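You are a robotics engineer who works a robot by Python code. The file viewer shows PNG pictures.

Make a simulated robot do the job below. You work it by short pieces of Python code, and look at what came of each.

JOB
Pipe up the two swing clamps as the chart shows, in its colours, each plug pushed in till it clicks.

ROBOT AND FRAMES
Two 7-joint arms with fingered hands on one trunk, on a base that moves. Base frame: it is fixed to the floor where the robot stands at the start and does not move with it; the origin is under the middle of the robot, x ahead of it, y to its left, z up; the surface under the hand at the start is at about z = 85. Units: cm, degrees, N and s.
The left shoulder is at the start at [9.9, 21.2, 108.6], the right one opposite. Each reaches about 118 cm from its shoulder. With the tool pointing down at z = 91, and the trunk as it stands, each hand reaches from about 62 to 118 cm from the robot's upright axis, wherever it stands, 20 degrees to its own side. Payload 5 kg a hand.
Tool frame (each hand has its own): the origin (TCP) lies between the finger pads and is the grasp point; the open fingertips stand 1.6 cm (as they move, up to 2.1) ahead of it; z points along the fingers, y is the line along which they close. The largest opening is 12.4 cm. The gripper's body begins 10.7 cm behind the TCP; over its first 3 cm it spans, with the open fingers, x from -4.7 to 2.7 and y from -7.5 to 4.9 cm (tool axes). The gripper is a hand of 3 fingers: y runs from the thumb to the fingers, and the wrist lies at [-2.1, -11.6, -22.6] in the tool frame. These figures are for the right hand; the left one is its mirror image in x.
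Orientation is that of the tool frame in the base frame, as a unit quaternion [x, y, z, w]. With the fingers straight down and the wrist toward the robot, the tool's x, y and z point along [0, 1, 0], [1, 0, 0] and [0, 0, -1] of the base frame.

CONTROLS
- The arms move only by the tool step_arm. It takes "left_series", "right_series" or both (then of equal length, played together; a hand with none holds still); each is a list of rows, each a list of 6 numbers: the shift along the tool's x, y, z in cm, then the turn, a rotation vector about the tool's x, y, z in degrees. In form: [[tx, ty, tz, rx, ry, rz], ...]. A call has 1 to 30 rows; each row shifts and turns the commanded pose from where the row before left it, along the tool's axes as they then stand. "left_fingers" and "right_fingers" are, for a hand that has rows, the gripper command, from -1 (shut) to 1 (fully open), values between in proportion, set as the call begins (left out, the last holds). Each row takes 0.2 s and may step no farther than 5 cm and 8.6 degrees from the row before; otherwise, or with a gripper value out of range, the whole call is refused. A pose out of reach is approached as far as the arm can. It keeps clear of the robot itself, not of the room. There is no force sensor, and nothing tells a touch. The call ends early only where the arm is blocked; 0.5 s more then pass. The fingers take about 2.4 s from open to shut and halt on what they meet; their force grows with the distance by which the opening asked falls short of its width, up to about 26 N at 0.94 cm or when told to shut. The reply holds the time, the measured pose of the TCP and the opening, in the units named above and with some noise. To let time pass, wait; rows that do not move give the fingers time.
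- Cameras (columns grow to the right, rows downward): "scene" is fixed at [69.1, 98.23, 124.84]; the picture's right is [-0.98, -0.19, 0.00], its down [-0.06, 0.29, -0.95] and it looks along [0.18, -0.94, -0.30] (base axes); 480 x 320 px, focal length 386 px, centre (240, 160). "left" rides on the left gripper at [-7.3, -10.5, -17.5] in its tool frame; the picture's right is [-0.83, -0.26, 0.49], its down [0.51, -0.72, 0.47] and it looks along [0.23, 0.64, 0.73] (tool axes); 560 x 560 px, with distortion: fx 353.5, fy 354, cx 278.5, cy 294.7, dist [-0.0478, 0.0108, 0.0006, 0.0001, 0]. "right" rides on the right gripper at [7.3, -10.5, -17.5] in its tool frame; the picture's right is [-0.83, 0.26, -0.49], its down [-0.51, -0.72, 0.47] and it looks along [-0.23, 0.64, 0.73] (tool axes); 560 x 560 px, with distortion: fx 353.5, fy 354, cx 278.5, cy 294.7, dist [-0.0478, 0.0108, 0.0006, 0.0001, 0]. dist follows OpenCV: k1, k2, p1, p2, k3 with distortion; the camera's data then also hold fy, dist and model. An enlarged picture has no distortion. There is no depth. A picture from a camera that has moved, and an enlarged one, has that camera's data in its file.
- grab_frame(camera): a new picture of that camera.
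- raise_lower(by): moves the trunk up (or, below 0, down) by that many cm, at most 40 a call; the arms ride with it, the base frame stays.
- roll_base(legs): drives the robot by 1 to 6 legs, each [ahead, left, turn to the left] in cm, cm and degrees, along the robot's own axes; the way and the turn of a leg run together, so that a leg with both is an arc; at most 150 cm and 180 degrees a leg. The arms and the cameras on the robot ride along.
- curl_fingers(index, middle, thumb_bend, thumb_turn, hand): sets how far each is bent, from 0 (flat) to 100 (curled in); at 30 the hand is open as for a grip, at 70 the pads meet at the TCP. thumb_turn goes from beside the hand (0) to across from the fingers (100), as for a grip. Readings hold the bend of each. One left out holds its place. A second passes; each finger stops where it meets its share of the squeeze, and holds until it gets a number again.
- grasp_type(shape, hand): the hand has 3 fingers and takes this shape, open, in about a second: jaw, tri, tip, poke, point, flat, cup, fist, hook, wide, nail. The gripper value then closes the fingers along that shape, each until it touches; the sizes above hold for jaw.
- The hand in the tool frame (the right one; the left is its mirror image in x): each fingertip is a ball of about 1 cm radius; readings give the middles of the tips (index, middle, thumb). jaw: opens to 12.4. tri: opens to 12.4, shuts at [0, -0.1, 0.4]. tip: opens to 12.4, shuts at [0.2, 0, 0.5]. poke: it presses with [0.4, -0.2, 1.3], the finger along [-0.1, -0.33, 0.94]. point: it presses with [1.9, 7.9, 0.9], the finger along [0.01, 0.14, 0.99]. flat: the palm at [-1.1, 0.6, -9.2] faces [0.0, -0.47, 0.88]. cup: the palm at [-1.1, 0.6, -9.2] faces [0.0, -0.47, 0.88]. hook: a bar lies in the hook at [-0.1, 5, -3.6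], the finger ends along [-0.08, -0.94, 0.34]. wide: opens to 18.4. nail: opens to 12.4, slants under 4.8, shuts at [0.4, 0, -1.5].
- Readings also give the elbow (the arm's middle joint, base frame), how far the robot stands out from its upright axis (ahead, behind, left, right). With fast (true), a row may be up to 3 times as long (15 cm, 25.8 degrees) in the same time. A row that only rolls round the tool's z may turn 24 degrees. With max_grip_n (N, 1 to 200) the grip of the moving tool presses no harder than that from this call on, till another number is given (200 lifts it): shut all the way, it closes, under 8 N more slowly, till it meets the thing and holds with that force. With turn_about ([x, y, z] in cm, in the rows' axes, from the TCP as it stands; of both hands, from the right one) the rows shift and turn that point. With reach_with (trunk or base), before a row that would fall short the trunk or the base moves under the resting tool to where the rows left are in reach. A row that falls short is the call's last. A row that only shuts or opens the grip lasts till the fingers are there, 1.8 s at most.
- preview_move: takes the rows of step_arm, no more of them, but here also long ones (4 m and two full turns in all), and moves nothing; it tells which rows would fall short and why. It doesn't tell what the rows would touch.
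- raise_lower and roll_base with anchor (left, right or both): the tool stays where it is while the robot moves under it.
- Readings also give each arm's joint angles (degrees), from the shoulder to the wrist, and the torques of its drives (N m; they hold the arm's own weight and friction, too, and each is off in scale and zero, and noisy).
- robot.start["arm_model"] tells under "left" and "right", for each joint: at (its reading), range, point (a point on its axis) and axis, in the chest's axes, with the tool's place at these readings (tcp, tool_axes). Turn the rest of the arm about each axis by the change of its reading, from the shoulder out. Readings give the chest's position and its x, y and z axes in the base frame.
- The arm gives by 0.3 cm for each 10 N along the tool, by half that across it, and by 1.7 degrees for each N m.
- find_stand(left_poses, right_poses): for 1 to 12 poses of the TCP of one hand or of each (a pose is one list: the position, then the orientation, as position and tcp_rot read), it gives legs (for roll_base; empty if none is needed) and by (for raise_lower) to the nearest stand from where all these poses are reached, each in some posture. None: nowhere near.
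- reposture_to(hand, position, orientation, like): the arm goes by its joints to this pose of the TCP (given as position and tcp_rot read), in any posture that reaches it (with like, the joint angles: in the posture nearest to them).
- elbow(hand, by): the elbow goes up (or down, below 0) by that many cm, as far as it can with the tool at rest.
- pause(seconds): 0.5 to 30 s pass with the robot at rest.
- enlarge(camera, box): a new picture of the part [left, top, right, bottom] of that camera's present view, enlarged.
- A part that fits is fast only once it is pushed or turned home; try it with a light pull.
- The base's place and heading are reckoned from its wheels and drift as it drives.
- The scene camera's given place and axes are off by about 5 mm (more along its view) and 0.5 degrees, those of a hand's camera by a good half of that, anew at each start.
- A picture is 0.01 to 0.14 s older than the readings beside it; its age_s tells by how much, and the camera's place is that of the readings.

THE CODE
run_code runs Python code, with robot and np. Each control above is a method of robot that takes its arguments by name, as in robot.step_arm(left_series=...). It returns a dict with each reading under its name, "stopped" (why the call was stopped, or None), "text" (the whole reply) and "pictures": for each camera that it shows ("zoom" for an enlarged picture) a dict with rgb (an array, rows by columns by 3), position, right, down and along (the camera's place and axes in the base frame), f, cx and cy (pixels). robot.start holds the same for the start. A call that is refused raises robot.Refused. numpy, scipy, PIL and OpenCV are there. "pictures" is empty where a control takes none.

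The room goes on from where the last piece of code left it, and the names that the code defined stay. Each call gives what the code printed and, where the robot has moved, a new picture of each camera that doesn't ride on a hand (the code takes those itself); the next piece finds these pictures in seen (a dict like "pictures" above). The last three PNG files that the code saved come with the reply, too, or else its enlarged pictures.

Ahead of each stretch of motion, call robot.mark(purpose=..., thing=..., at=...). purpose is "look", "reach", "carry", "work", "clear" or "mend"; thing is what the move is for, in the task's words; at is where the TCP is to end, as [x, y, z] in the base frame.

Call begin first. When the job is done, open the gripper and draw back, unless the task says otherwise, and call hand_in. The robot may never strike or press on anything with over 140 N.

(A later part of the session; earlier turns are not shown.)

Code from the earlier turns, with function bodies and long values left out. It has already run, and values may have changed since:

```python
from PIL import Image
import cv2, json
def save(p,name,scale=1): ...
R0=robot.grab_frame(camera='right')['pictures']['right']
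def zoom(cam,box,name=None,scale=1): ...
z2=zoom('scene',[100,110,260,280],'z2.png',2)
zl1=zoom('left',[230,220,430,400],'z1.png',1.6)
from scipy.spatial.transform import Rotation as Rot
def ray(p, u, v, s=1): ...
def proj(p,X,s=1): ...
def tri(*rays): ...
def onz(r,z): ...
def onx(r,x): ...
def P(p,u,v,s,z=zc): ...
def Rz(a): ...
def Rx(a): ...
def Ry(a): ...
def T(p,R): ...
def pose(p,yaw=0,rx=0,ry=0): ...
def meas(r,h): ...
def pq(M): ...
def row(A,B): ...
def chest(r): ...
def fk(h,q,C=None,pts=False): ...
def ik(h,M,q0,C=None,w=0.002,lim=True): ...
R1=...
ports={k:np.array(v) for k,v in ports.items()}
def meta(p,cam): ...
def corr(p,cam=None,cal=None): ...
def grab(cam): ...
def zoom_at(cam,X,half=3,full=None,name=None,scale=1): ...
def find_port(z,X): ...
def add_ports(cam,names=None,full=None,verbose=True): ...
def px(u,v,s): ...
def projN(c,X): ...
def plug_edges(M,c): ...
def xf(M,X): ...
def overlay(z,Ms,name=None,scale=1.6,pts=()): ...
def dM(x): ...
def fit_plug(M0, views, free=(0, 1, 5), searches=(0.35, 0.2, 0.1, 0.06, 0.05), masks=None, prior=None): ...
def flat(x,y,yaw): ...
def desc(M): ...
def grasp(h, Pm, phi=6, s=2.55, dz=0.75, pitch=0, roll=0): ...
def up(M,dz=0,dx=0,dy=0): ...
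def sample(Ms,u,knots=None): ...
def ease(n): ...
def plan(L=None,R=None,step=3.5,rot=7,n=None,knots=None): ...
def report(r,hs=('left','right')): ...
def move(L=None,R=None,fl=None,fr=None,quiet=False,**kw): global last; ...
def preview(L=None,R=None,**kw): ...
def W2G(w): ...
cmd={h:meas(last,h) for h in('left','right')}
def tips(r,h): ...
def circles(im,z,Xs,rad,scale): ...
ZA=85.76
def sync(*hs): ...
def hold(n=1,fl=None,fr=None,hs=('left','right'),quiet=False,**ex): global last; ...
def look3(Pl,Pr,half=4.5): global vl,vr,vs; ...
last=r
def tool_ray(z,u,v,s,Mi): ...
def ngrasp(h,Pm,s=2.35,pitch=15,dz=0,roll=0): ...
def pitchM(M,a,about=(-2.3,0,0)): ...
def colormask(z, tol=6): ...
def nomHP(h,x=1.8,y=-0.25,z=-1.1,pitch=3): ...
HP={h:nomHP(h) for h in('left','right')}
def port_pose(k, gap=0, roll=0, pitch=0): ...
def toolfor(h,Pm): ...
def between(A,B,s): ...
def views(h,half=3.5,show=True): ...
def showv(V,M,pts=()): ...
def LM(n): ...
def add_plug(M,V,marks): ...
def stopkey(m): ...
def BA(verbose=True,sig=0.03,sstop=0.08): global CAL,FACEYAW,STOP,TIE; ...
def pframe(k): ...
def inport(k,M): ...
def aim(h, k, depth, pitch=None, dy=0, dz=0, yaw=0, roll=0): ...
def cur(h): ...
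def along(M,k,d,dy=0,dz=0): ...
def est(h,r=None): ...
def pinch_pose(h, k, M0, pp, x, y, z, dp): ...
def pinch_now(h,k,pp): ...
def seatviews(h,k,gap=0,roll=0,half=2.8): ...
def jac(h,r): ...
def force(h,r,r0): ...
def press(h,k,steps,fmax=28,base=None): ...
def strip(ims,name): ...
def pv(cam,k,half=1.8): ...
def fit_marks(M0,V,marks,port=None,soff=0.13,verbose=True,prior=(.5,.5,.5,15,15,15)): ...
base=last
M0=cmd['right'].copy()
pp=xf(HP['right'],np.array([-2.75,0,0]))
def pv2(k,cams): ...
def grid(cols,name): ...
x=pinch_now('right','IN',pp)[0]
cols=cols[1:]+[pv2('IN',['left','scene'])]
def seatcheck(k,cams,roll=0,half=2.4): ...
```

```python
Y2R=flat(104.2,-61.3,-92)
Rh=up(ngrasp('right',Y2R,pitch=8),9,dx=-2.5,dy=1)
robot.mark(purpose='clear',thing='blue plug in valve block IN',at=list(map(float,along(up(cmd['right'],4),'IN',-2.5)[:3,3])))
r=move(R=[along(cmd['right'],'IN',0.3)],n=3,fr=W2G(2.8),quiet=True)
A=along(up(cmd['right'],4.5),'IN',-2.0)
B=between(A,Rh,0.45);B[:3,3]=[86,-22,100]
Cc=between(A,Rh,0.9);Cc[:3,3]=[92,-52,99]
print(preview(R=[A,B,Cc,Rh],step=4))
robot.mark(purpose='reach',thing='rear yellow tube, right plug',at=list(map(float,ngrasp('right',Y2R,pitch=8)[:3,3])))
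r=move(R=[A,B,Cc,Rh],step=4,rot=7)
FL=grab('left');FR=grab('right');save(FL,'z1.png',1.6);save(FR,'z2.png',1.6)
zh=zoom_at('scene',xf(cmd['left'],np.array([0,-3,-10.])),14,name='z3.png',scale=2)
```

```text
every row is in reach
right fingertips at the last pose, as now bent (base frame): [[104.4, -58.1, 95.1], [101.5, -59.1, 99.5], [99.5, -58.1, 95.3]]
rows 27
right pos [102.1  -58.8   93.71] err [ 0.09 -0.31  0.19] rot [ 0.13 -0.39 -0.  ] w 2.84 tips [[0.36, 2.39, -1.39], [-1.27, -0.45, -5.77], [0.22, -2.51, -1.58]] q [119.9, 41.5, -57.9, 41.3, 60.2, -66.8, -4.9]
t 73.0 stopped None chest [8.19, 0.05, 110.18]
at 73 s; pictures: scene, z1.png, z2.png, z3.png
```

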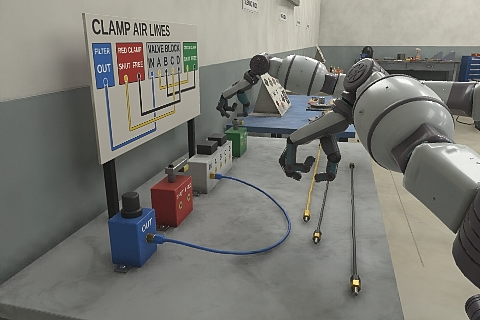

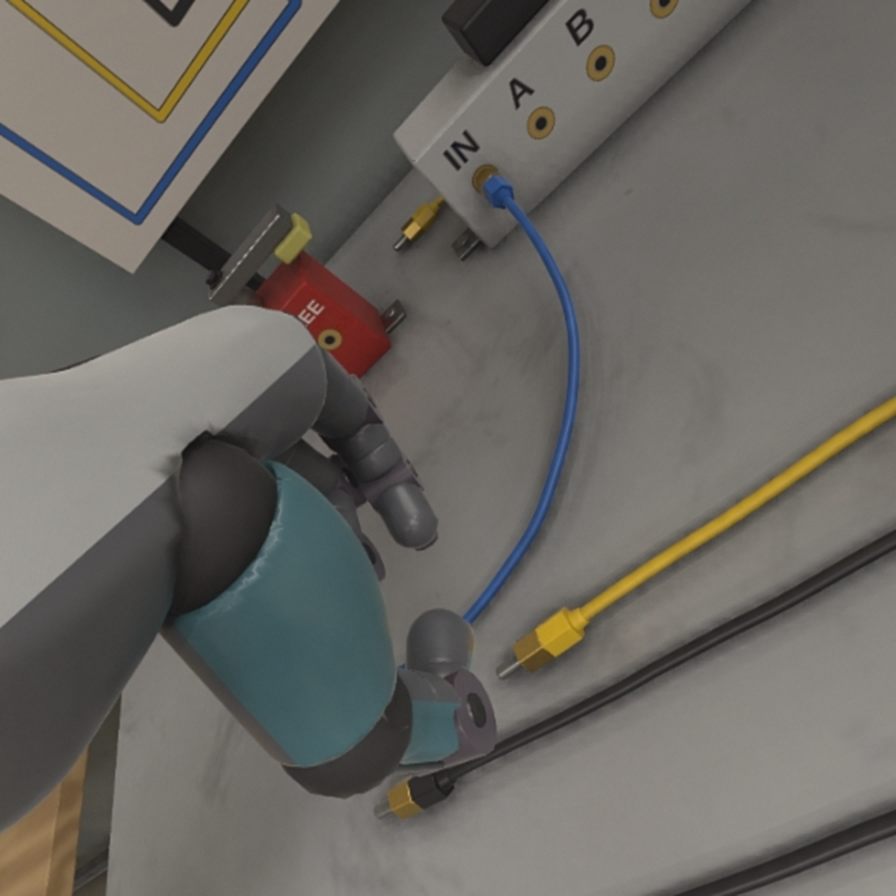

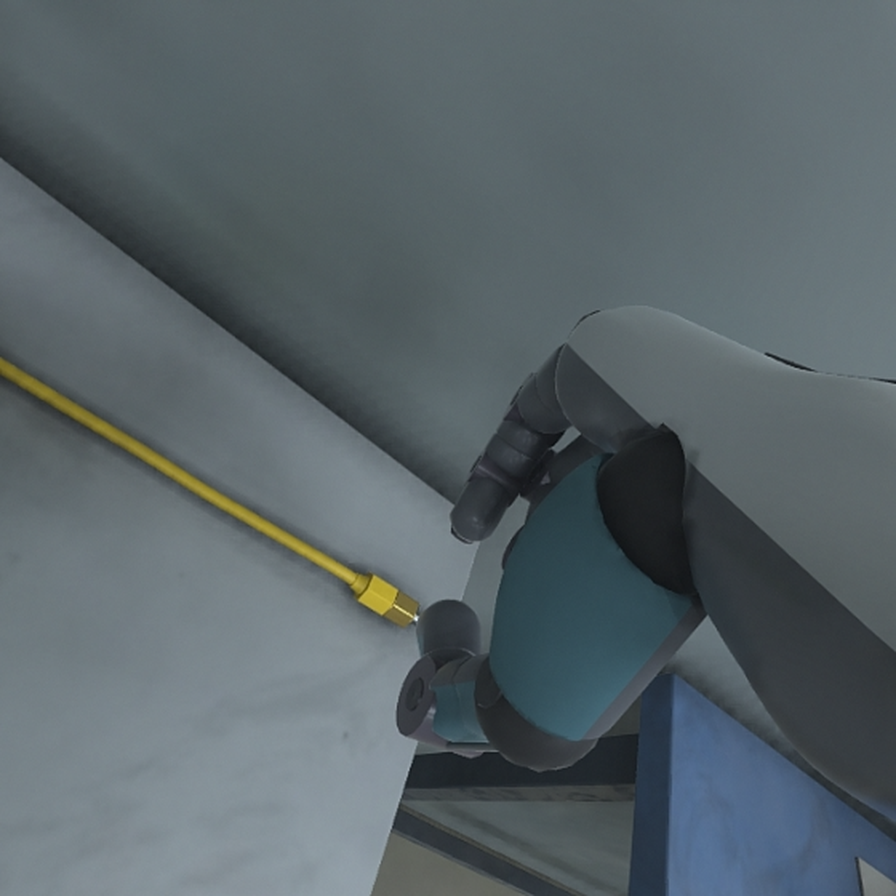

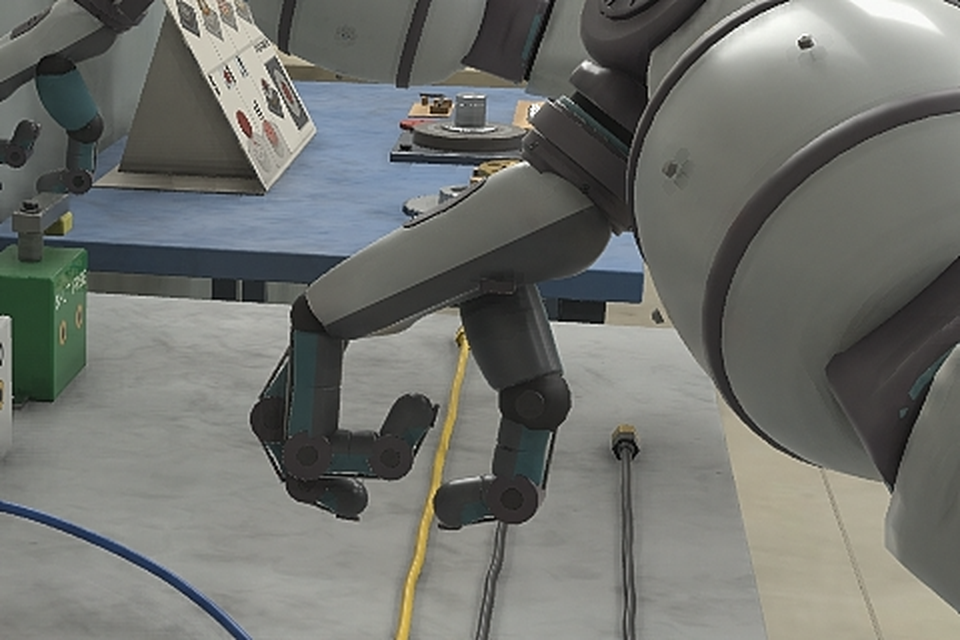

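```python
def trim(h,rv): cmd[h][:3,:3]=Rot.from_rotvec(rv,degrees=True).as_matrix()@cmd[h][:3,:3]
trim('right',[0,-0.43,-0.15]);trim('left',[0,0.03,-0.28])
def syncp(*hs):
    for h in hs or('left','right'): cmd[h][:3,3]=est(h)[:3,3]
syncp()
def refix(p,cam):
    if cam!='scene':
        d=est(cam)[:3,3]-meas(last,cam)[:3,3];p['position']=np.array(p['position'])+d
    p['cam']=cam;return p
def grab(cam): return refix(robot.grab_frame(camera=cam)['pictures'][cam],cam)
def zoom(cam,box,name=None,scale=1):
    z=refix(robot.enlarge(camera=cam,box=[int(b) for b in box])['pictures']['zoom'],cam)
    if name: save(z,name,scale)
    return z
add_ports('left');add_ports('scene');rr=BA()
MLi=np.linalg.inv(est('left'))
for nm,uv,x in [('mid MCP front',(291,315),1.5),('MCP top',(308,288),1.5),('back1',(345,260),1),('back2',(440,207),1),('back3',(500,170),1),('idx PIP front',(251,415),-1.8),('mid PIP front',(284,455),2.3),('thumb IP back',(545,495),0),('thumb MCP back',(571,402),0),('thumb meta back',(553,320),0),('palm low',(510,292),4),('heel',(605,250),3),('forearm low',(880,482),0),('forearm2',(730,410),0)]:
    print(nm,onx(tool_ray(zh,*uv,2,MLi),x))
zg=zoom_at('left',[103,8,89],9,name='z1.png',scale=1.6)
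zg2=zoom_at('scene',[103,8,92],7,name='z2.png',scale=2)
z=zoom_at('scene',xf(pframe('IN'),np.array([-1.5,0,0])),2.2);_=overlay(z,[port_pose('IN')],'z3.png',2,[ports['IN'],xf(port_pose('IN'),LM('boot'))])
```

```text
left ['RF', 'A', 'B']
scene ['RS', 'RF', 'A', 'B', 'C', 'D']
rms 0.029 max 0.145 n 114 faceyaw -3.48
left [ 0.17 -0.17  0.31  0.06 -0.12  0.09]
right [ 0.07 -0.02 -0.24  0.06 -0.07 -0.01]
scene [ 0.53 -0.17 -0.24  0.22 -0.32 -0.07]
OUT [98.17 37.65 89.55]; RS [97.23 22.07 89.55]; RF [96.93 17.28 89.55]; IN [95.96  1.3  89.55]; A [95.67 -3.49 89.55]; B [95.38 -8.29 89.55]; C [ 95.09 -13.08  89.55]; D [ 94.8  -17.86  89.55]; GS [ 93.83 -33.85  89.55]; GF [ 93.54 -38.64  89.55]
stops [[ 0.06 -0.09  0.05 -0.11  0.02  0.05 -0.   -0.05  0.09 -0.07]
 [ 0.06 -0.04  0.01  0.01 -0.11 -0.02 -0.01  0.05 -0.02  0.02]
 [ 0.03 -0.13  0.12 -0.13  0.07  0.1   0.   -0.04  0.05 -0.07]]
last plug front [93.13  1.39 89.7 ] yaw -2.8 pitch 10.4 tip [94.66  1.32 89.98] sd [0.05 0.06 0.07 0.98 0.46 0.45] res [0.03 0.01 0.04 0.04 0.01 0.01 0.02 0.05 0.03 0.03 0.05 0.05 0.02 0.02 0.03 0.02 0.05 0.   0.02 0.07 0.04 0.03 0.05]
mid MCP front [ 1.5   5.15 -9.64]
MCP top [  1.5    4.47 -10.87]
back1 [  1.     2.99 -12.17]
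back2 [  1.    -0.95 -14.7 ]
back3 [  1.    -3.37 -16.4 ]
idx PIP front [-1.8   7.22 -4.63]
mid PIP front [ 2.3   4.95 -3.5 ]
thumb IP back [ 0.   -6.29 -2.38]
thumb MCP back [ 0.   -7.07 -6.55]
thumb meta back [  0.    -6.04 -10.06]
palm low [  4.    -4.31 -11.39]
heel [  3.    -7.97 -13.31]
forearm low [  0.   -19.83  -4.17]
forearm2 [  0.   -13.63  -6.73]
at 73 s; pictures: z1.png, z2.png, z3.png
```

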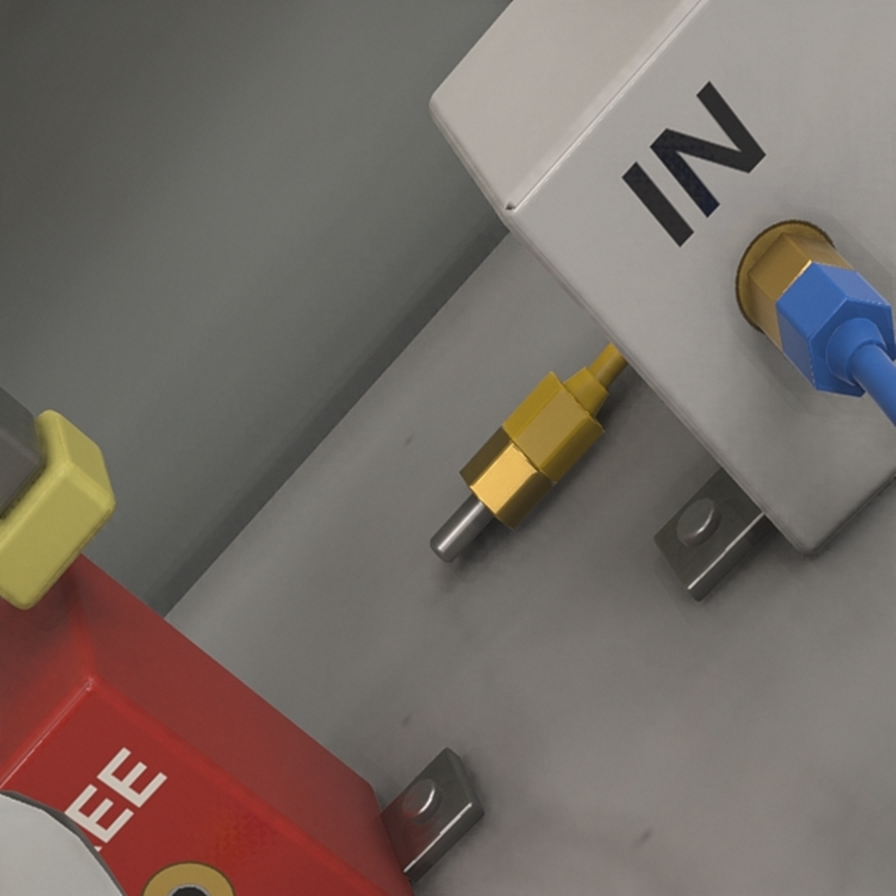

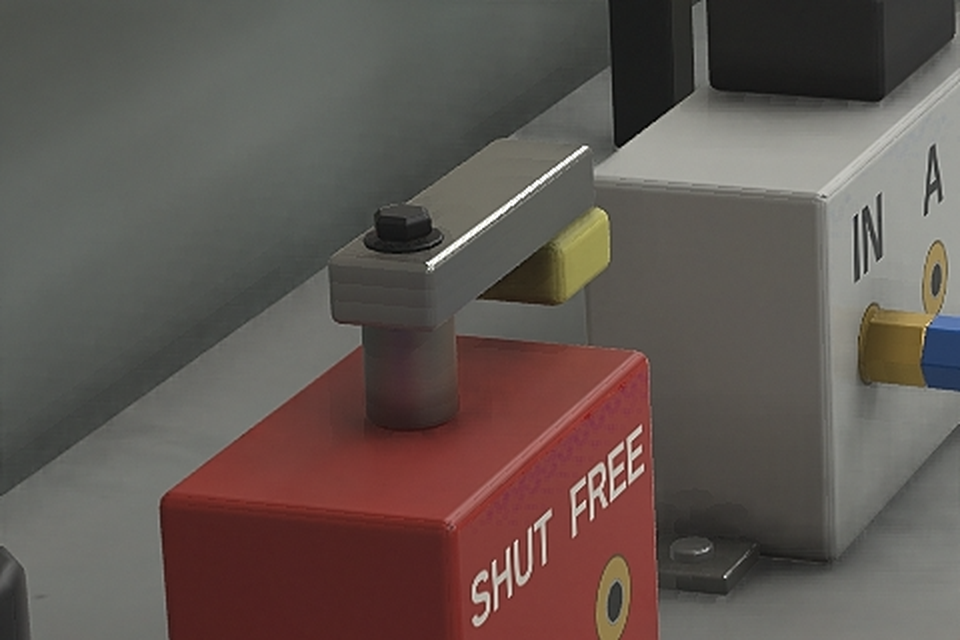

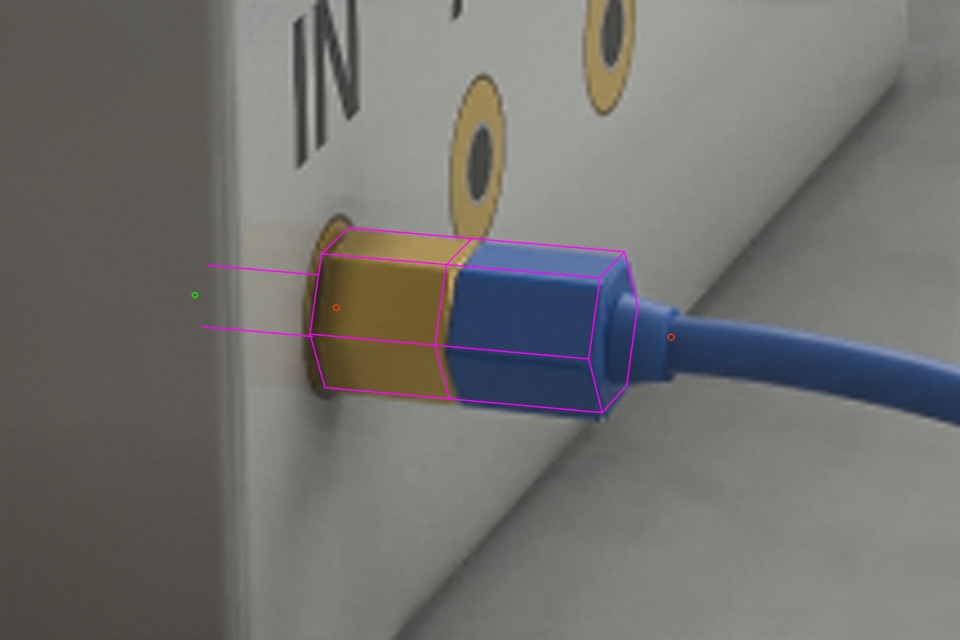

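```python
now=zoom_at('scene',xf(pframe('IN'),np.array([-1.8,0,0])),1.9)['rgb']
ims=[c[1] for c in cols]+[now]
crop=[cv2.resize(i[110:230,250:370].astype(np.uint8),None,fx=3.5,fy=3.5,interpolation=cv2.INTER_CUBIC) for i in ims]
for c in crop:
    for x in range(0,420,70): cv2.line(c,(x,0),(x,419),(255,255,0),1)
strip(crop,'z3.png')
cg=corr(zg);cs2=corr(zg2)
print('pad far corner',tri(ray(cg,112,497,1.6),ray(cs2,609,256,2)),'pad near',tri(ray(cg,22,606,1.6),ray(cs2,560,303,2)))
print('vb top fl',tri(ray(cg,511,207,1.6),ray(cs2,825,197,2)),'vb top bl',onz(ray(cg,430,100,1.6),94))
print('bracket',[onz(ray(cg,*uv,1.6),85.4) for uv in[(655,540),(694,588),(699,519)]],'red bracket',[onz(ray(cg,*uv,1.6),85.4) for uv in[(449,749),(480,800)]])
print('red top fr',tri(ray(cg,90,683,1.6),ray(cs2,646,355,2)))
print('arm end',onz(ray(cs2,587,146,2),97.3),onz(ray(cs2,500,139,2),97.3),'bolt',onx(ray(cs2,403,212,2),100.1))
print('chart bl',tri(ray(corr(FL,'left'),134,272,1.6),ray(corr(z2),188,205,2)),'br',tri(ray(corr(R0,'right'),489,347,1.6),ray(corr(R1,'right'),369,176,1.6),ray(corr(z2),556,17,2)))
print('table back',onz(ray(corr(FR,'right'),0,158,1.6),85),onz(ray(corr(FR,'right'),450,500,1.6),85),'right edge',onz(ray(corr(FR,'right'),476,545,1.6),85),onz(ray(corr(FR,'right'),410,760,1.6),85))
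BM=1.4;BL=2.98
zy=zoom_at('left',[106.1,7,85.7],3)
Y2L,q=fit_plug(flat(106.1,8.4,88),[zy]);print(desc(Y2L),q);overlay(zy,[Y2L],'z1.png')
X=onz(ray(corr(FR,'right'),412,616,1.6),ZA);zy2=zoom_at('right',X+[0,1.5,0],3.5)
Y2R,q=fit_plug(flat(X[0],X[1],-92),[zy2]);print(desc(Y2R),q);_=overlay(zy2,[Y2R],'z2.png')
```

```text
pad far corner (array([98.5 , 12.33, 95.22]), array([0.07, 0.07])) pad near (array([98.67, 14.99, 95.11]), array([0.12, 0.12]))
vb top fl (array([96.25,  3.98, 94.04]), array([0.07, 0.07])) vb top bl [102.43   3.69  94.  ]
bracket [array([100.87,   6.16,  85.4 ]), array([98.46,  6.17, 85.4 ]), array([100.15,   5.22,  85.4 ])] red bracket [array([101.26,  12.36,  85.4 ]), array([98.87, 12.33, 85.4 ])]
red top fr (array([96.91, 14.89, 94.02]), array([0.06, 0.06]))
arm end [99.08 11.67 97.3 ] [101.03  11.54  97.3 ] bolt [100.1   19.45  98.25]
chart bl (array([112.33,  27.46, 100.11]), array([0.08, 0.08])) br (array([108.75, -32.16, 100.08]), array([0.11, 0.11, 0.01]))
table back [114.63 -32.94  85.  ] [113.07 -62.33  85.  ] right edge [111.24 -65.05  85.  ] [ 98.05 -64.31  85.  ]
front [106.11   8.48  85.76] yaw 86.6 pitch 0.0 (103, 79)
front [104.33 -61.48  85.76] yaw -92.0 pitch 0.0 (126, 88)
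at 73 s; pictures: z3.png, z1.png, z2.png
```

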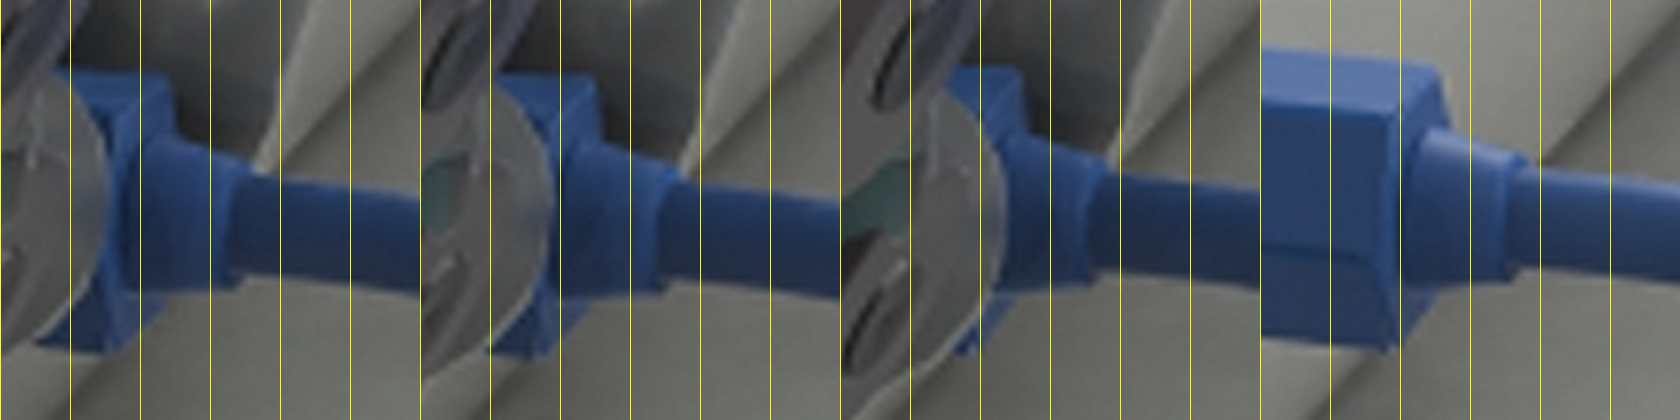

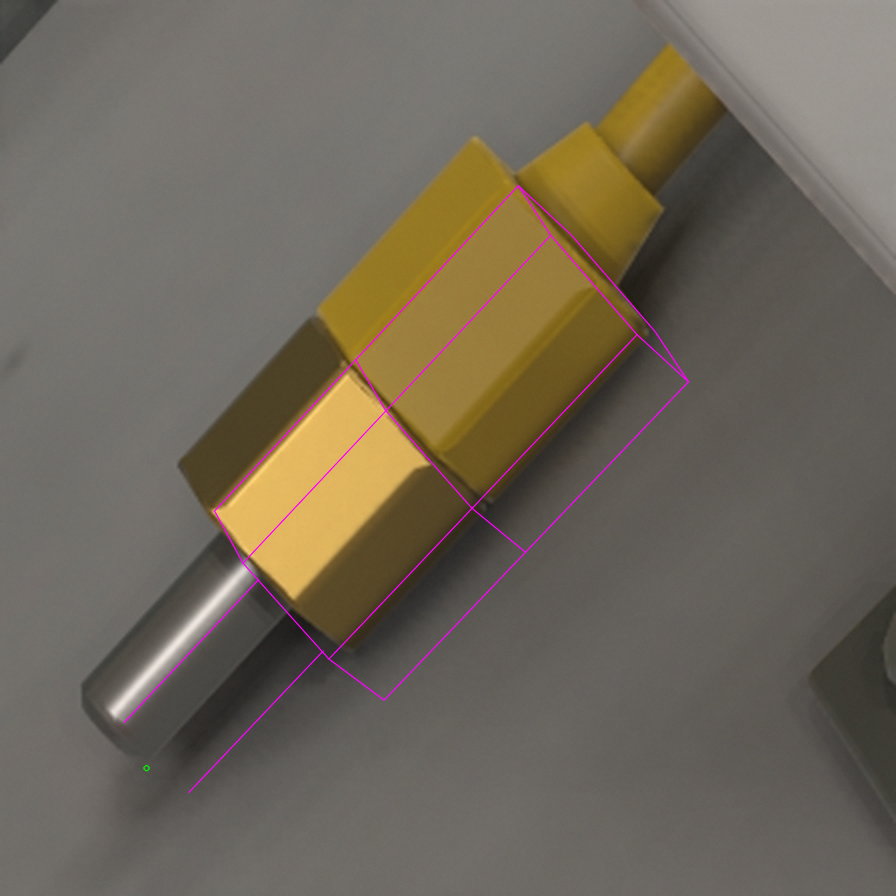

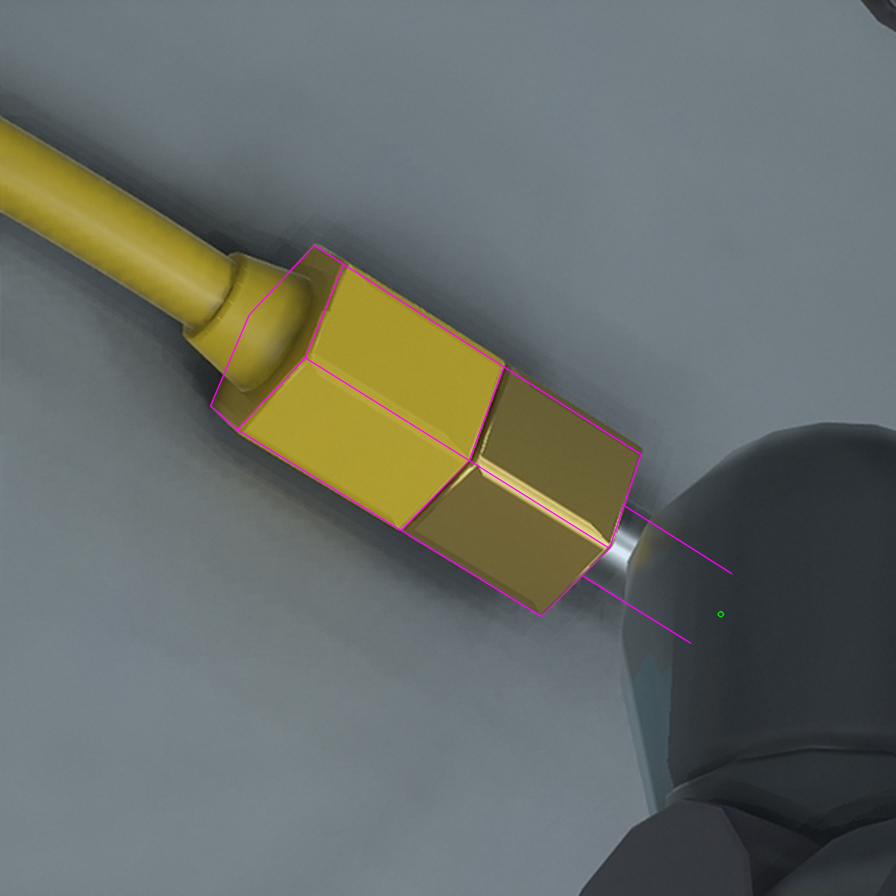

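```python
def seatfit(k,roll,cams=('scene',),half=2.2,names=None):
    vs_=[zoom_at(c,xf(pframe(k),np.array([-1.5,0,0])),half) for c in cams]
    M=port_pose(k,0.03,roll)
    M,q=fit_plug(M,vs_,free=(0,2,3,4),searches=(0.12,0.08,0.05,0.04),prior=[.01,.3,.1,.0005,.002,.002])
    print(inport(k,M),q)
    return M,vs_
Mo,vo=seatfit('OUT',12);Mi,vi=seatfit('IN',0)
a=zoom_at('scene',xf(pframe('OUT'),np.array([-0.7,0,0])),1.0);b=zoom_at('scene',xf(pframe('IN'),np.array([-0.7,0,0])),1.0)
def ringov(z,k,sc):
    im=overlay(z,[],None,sc);c=corr(z);th=np.linspace(0,2*np.pi,60)
    uv=(projN(c,xf(pframe(k),np.c_[0*th,np.cos(th),np.sin(th)]*1.0))+.5)*sc-.5
    for p in uv[::2]: cv2.circle(im,(int(p[0]*16),int(p[1]*16)),12,(255,0,0),-1,cv2.LINE_AA,4)
    return im
Image.fromarray(np.vstack([ringov(a,'OUT',2),ringov(b,'IN',2)])).save('z1.png')
overlay(vo[0],[Mo],'z2.png',2);_=overlay(vi[0],[Mi],'z3.png',2)
```

```text
in OUT: tip [ 1.54  0.   -0.01] front [-0.01  0.   -0.01] yaw 0.0 pitch -0.2 (154, 144)
in IN: tip [ 1.49  0.   -0.01] front [-0.06 -0.   -0.03] yaw 0.0 pitch 0.7 (161, 161)
at 73 s; pictures: z1.png, z2.png, z3.png
```

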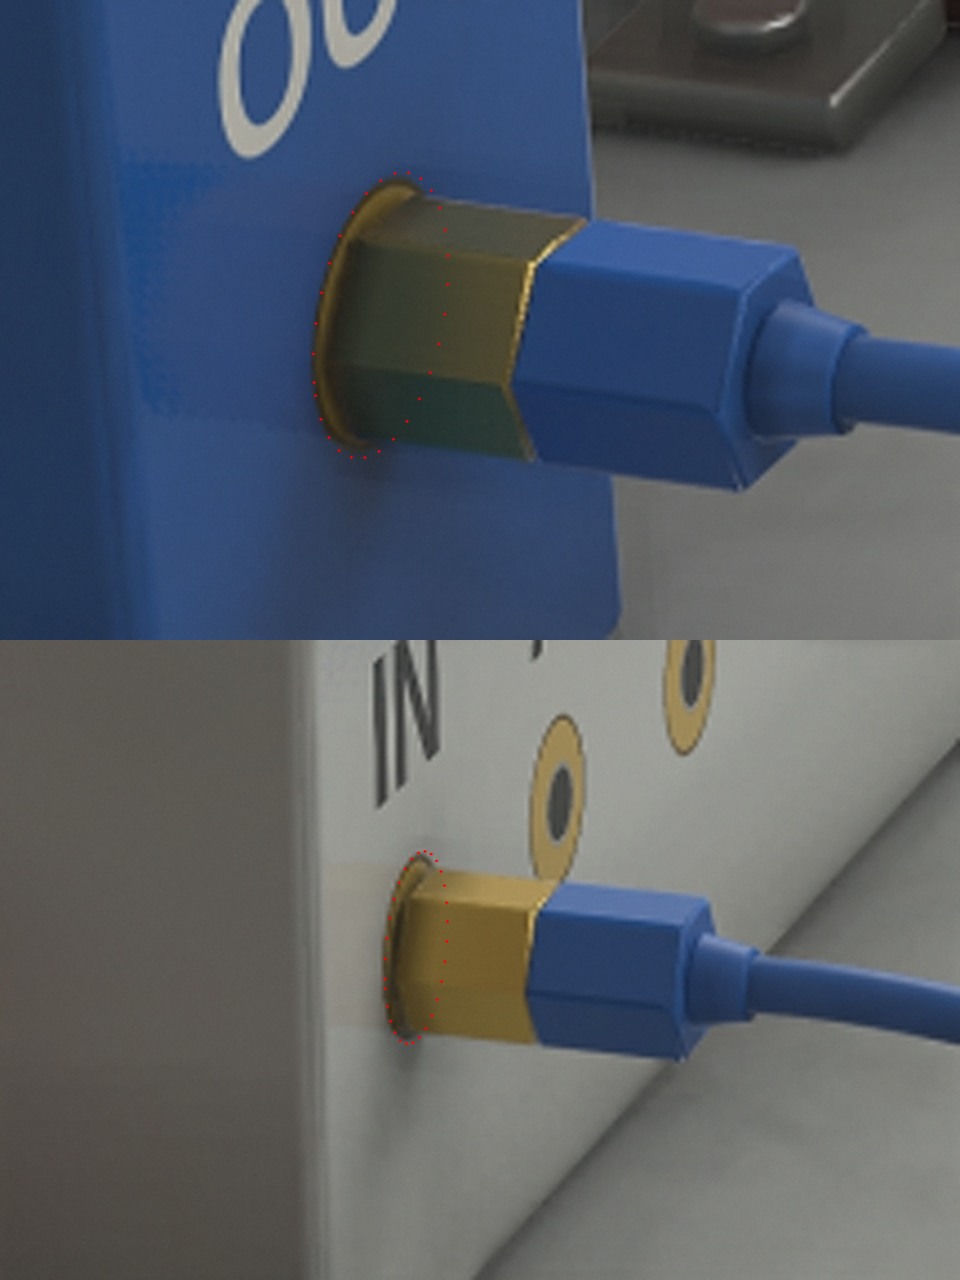

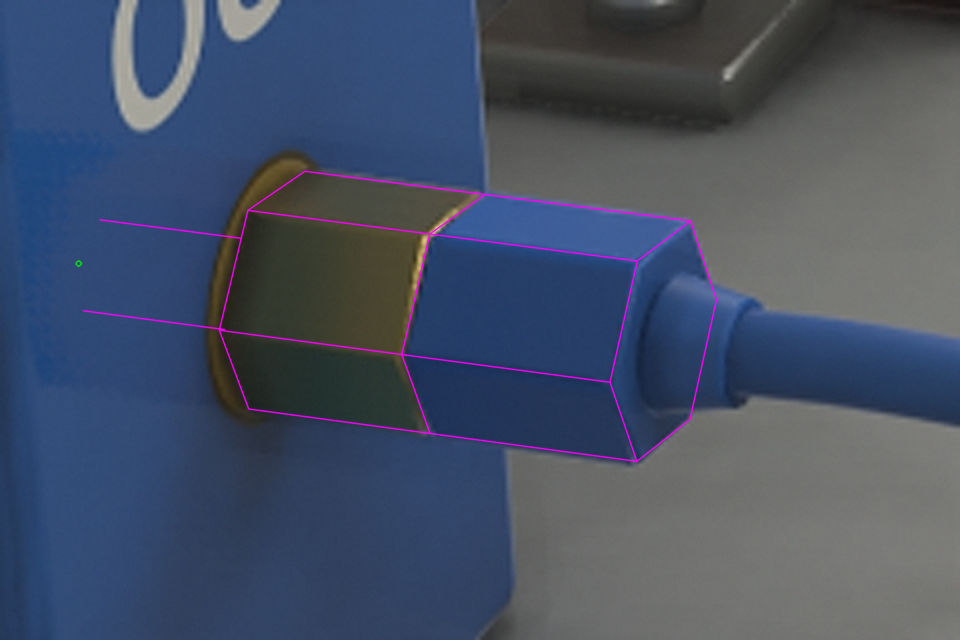

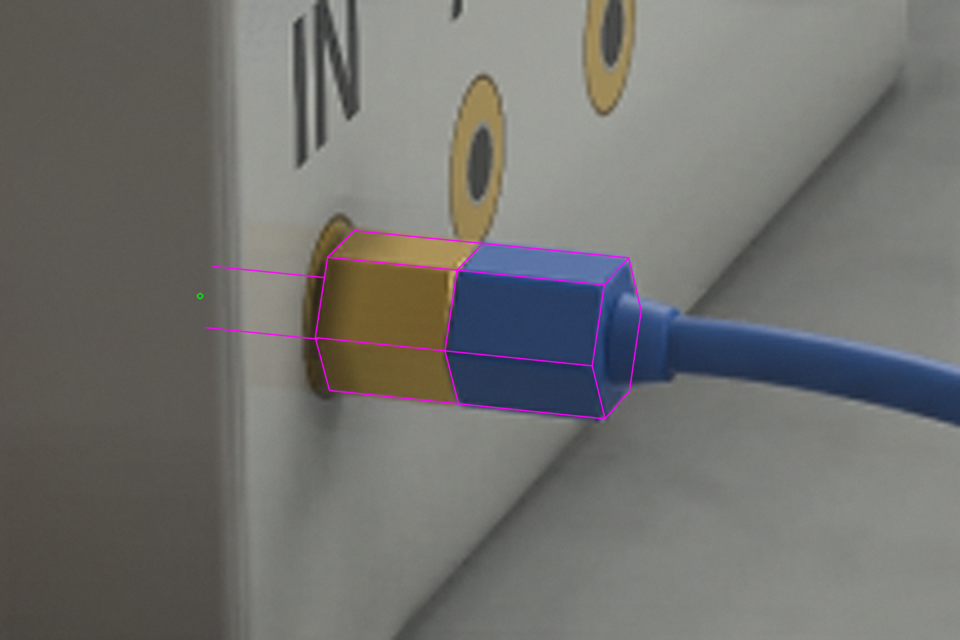

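```python
FLc=dict(FL);FLc['cam']='left';Mi_=np.linalg.inv(meas(last,'left'))
def ony(r,y): o,d=r; return o+d*(y-o[1])/d[1]
for nm,a,b,y in [('MCP end',(285,762),(398,690),-5.4),('meta low',(235,700),(392,630),-5.0),('meta mid',(190,645),(362,545),-4.6),('meta top',(165,615),(290,465),-4.2),('CMC',(178,540),(278,505),-4.2)]:
    ra=tool_ray(FLc,*a,1.6,Mi_);rb=tool_ray(FLc,*b,1.6,Mi_);d=ra[1]+rb[1];d/=np.linalg.norm(d)
    X=ony((ra[0],d),y);print(nm,X,'radius',np.linalg.norm(np.cross(X-ra[0],ra[1])).round(2))
Y2L,q=fit_plug(flat(106.65,8.45,87),[zy],searches=(0.2,0.1,0.06,0.05));print(desc(Y2L),q)
zl1['cam']='left';M2,q=fit_plug(flat(106.5,8.45,87),[zy,zl1],free=(0,1,2,5),searches=(0.25,0.15,0.1,0.06));print(desc(M2),q)
overlay(zy,[Y2L],'z1.png')
```

```text
MCP end [ 0.6  -5.4  -6.36] radius 1.44
meta low [-0.62 -5.   -8.62] radius 1.61
meta mid [ -1.57  -4.6  -10.61] radius 1.61
meta top [ -1.83  -4.2  -11.96] radius 1.47
CMC [ -2.08  -4.2  -12.22] radius 0.77
front [106.93   8.49  85.76] yaw 90.0 pitch 0.0 (183, 129)
front [106.16   8.44  86.18] yaw 87.1 pitch 0.0 (357, 252)
at 73 s; pictures: z1.png
```

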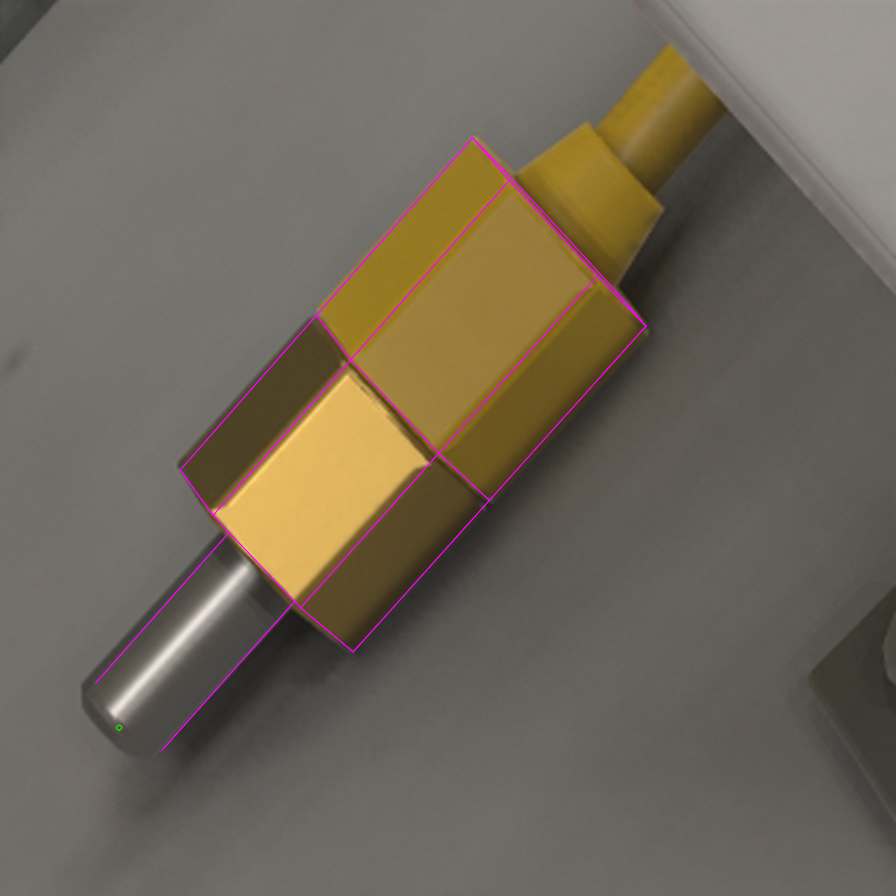

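```python
Y2L=flat(106.55,8.47,87.5)
GL=ngrasp('left',Y2L,s=2.4,pitch=-3);GR=ngrasp('right',Y2R,s=2.35,pitch=10)
print(GL[:3,3],GR[:3,3])
H=GL.copy();H[:3,3]=[104.2,7.2,88.8]
A=between(cmd['left'],H,0.6);A[:3,3]=[86,8.2,92.0]
B=H.copy();B[:3,3]=[97,7.6,90.3]
print(preview(L=[A,B,H],R=[up(GR,2.5)],step=3))
robot.mark(purpose='reach',thing='rear yellow tube, both plugs',at=list(map(float,GL[:3,3])))
r=move(L=[A,B,H],R=[up(GR,2.5)],step=3)
syncp()
zy=zoom_at('left',xf(Y2L,np.array([-1.5,0,0])),3.5);zy2=zoom_at('right',xf(Y2R,np.array([-1.5,0,0])),3.5)
overlay(zy,[Y2L],'z1.png');overlay(zy2,[Y2R],'z2.png');save(grab('left'),'z3.png',1.6)
```

```text
[106.71   6.34  84.44] [104.64 -59.71  84.54]
every row is in reach
left fingertips at the last pose, as now bent (base frame): [[106.6, 6.8, 90.1], [103.9, 8.9, 94.2], [101.7, 7.1, 90.3]]
right fingertips at the last pose, as now bent (base frame): [[107.1, -59.0, 88.3], [104.1, -59.9, 92.8], [102.2, -59.0, 88.5]]
rows 16
left pos [104.15   7.22  88.77] err [-0.05  0.02 -0.03] rot [ 0.01  0.34 -0.02] w 2.9 tips [[-0.38, 2.42, -1.41], [1.32, -0.39, -5.76], [-0.37, -2.49, -1.71]] q [117.0, 19.3, -66.5, 59.3, 53.6, -70.6, 35.7]
right pos [104.64 -59.51  86.99] err [ 0.    0.2  -0.05] rot [ 0.02  0.21 -0.26] w 2.84 tips [[0.36, 2.39, -1.39], [-1.27, -0.45, -5.77], [0.22, -2.51, -1.58]] q [118.8, 35.4, -57.7, 28.9, 58.6, -60.0, -10.4]
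t 76.7 stopped None chest [8.29, -0.05, 109.72]
at 77 s; pictures: scene, z1.png, z2.png, z3.png
```

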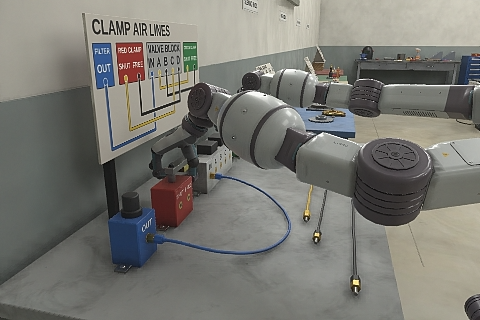

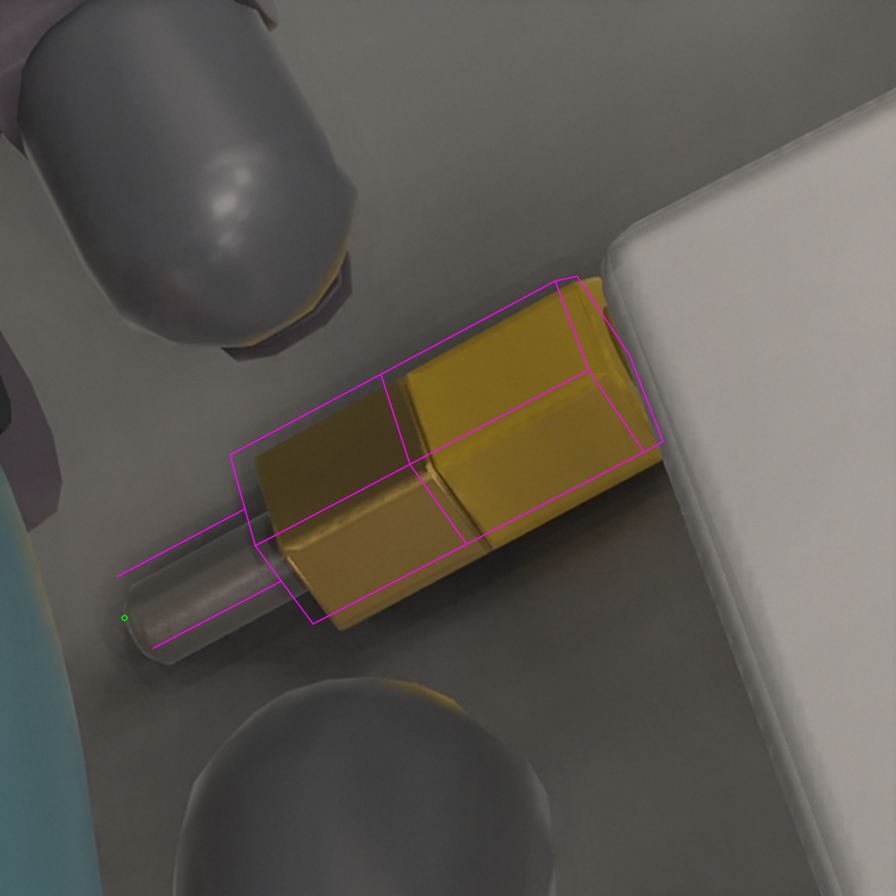

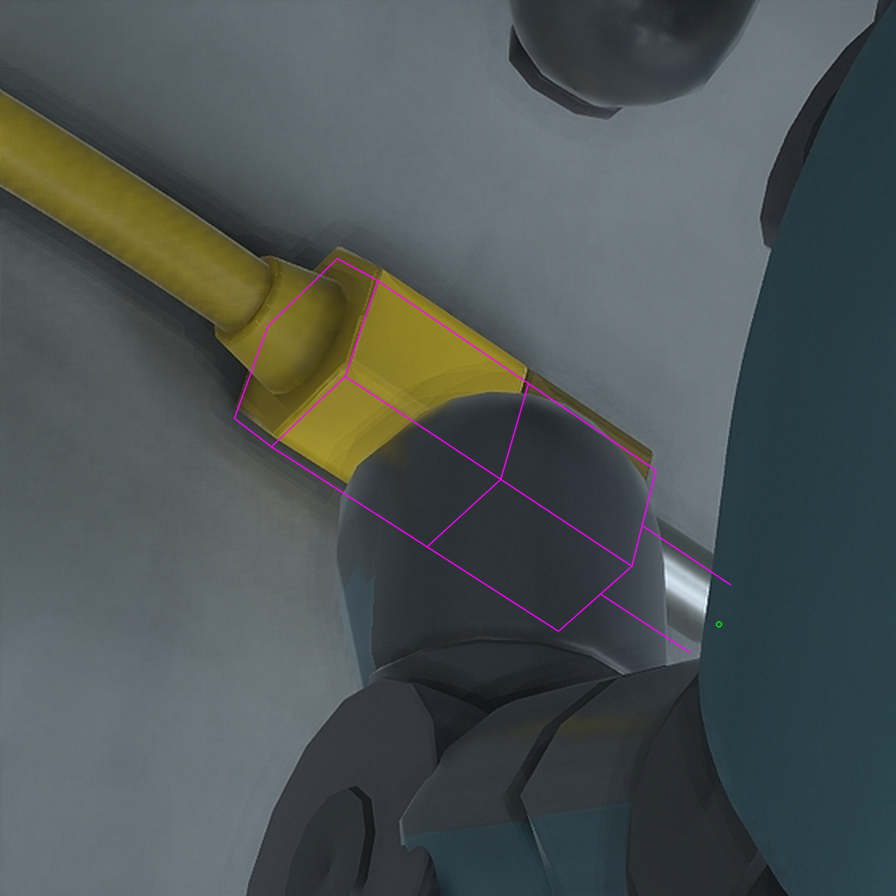

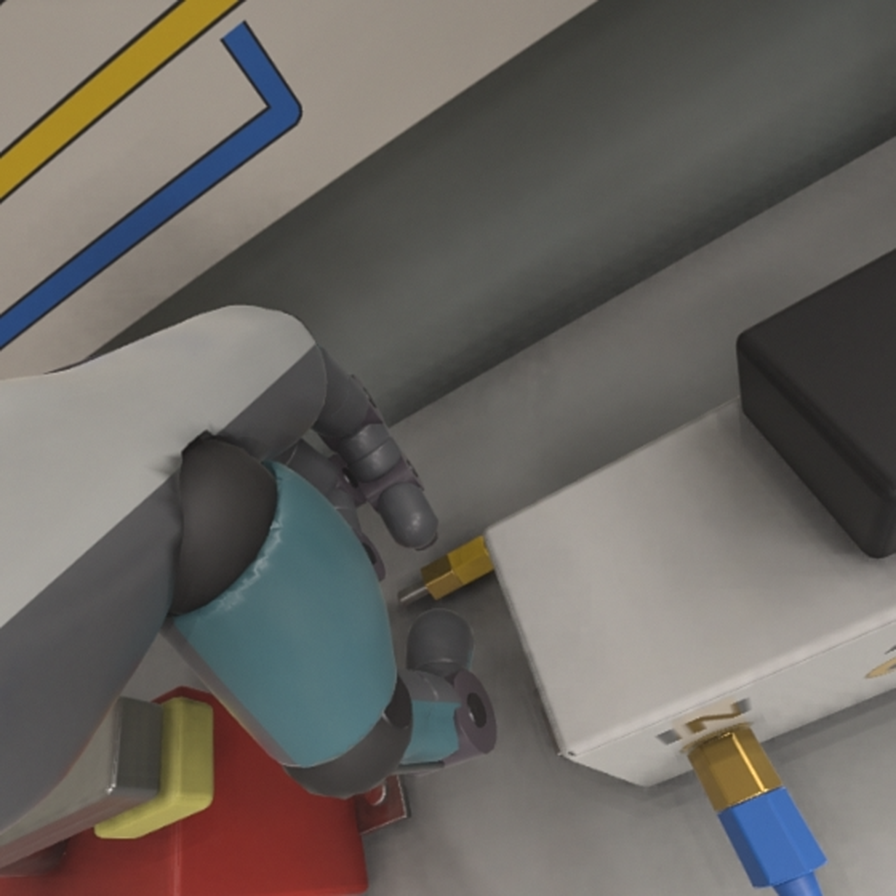

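```python
Y2L,q=fit_plug(flat(106.35,8.3,87.5),[zy],searches=(0.2,0.1,0.06,0.05));print(desc(Y2L),q)
Y2R,q=fit_plug(Y2R,[zy2],searches=(0.15,0.1,0.06,0.05));print(desc(Y2R),q)
overlay(zy,[Y2L],'z1.png')
GL=ngrasp('left',Y2L,s=2.35,pitch=-3,dz=0.0);GR=ngrasp('right',Y2R,s=2.35,pitch=10,dz=0.0)
print(GL[:3,3]);base=last
r=move(L=[up(GL,2.6,dx=-0.3,dy=0.5),up(GL,1.2,dy=0.1)],R=[up(GR,1.2)],step=1.2)
print(force('left',last,base))
save(grab('left'),'z2.png',1.6);_=zoom_at('scene',[104,8,95],8,name='z3.png',scale=2)
```

```text
front [106.37   8.3   85.76] yaw 89.1 pitch 0.0 (123, 101)
front [104.46 -61.44  85.76] yaw -91.2 pitch 0.0 (82, 75)
[106.59   6.23  84.44]
rows 6
left pos [106.6    6.4   85.62] err [ 0.01  0.07 -0.02] rot [ 0.    0.22 -0.06] w 2.9 tips [[-0.38, 2.42, -1.41], [1.32, -0.39, -5.76], [-0.37, -2.49, -1.71]] q [116.2, 15.2, -66.6, 51.4, 51.9, -66.9, 34.5]
right pos [104.7  -59.69  85.85] err [-0.05 -0.02  0.11] rot [-0.31  0.29 -0.14] w 2.84 tips [[0.36, 2.39, -1.39], [-1.27, -0.45, -5.77], [0.22, -2.51, -1.58]] q [117.9, 35.5, -57.2, 28.9, 59.1, -59.3, -11.8]
t 78.3 stopped None chest [8.27, -0.04, 109.72]
[-1.12  0.09  1.71]
at 78 s; pictures: scene, z1.png, z2.png, z3.png
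```

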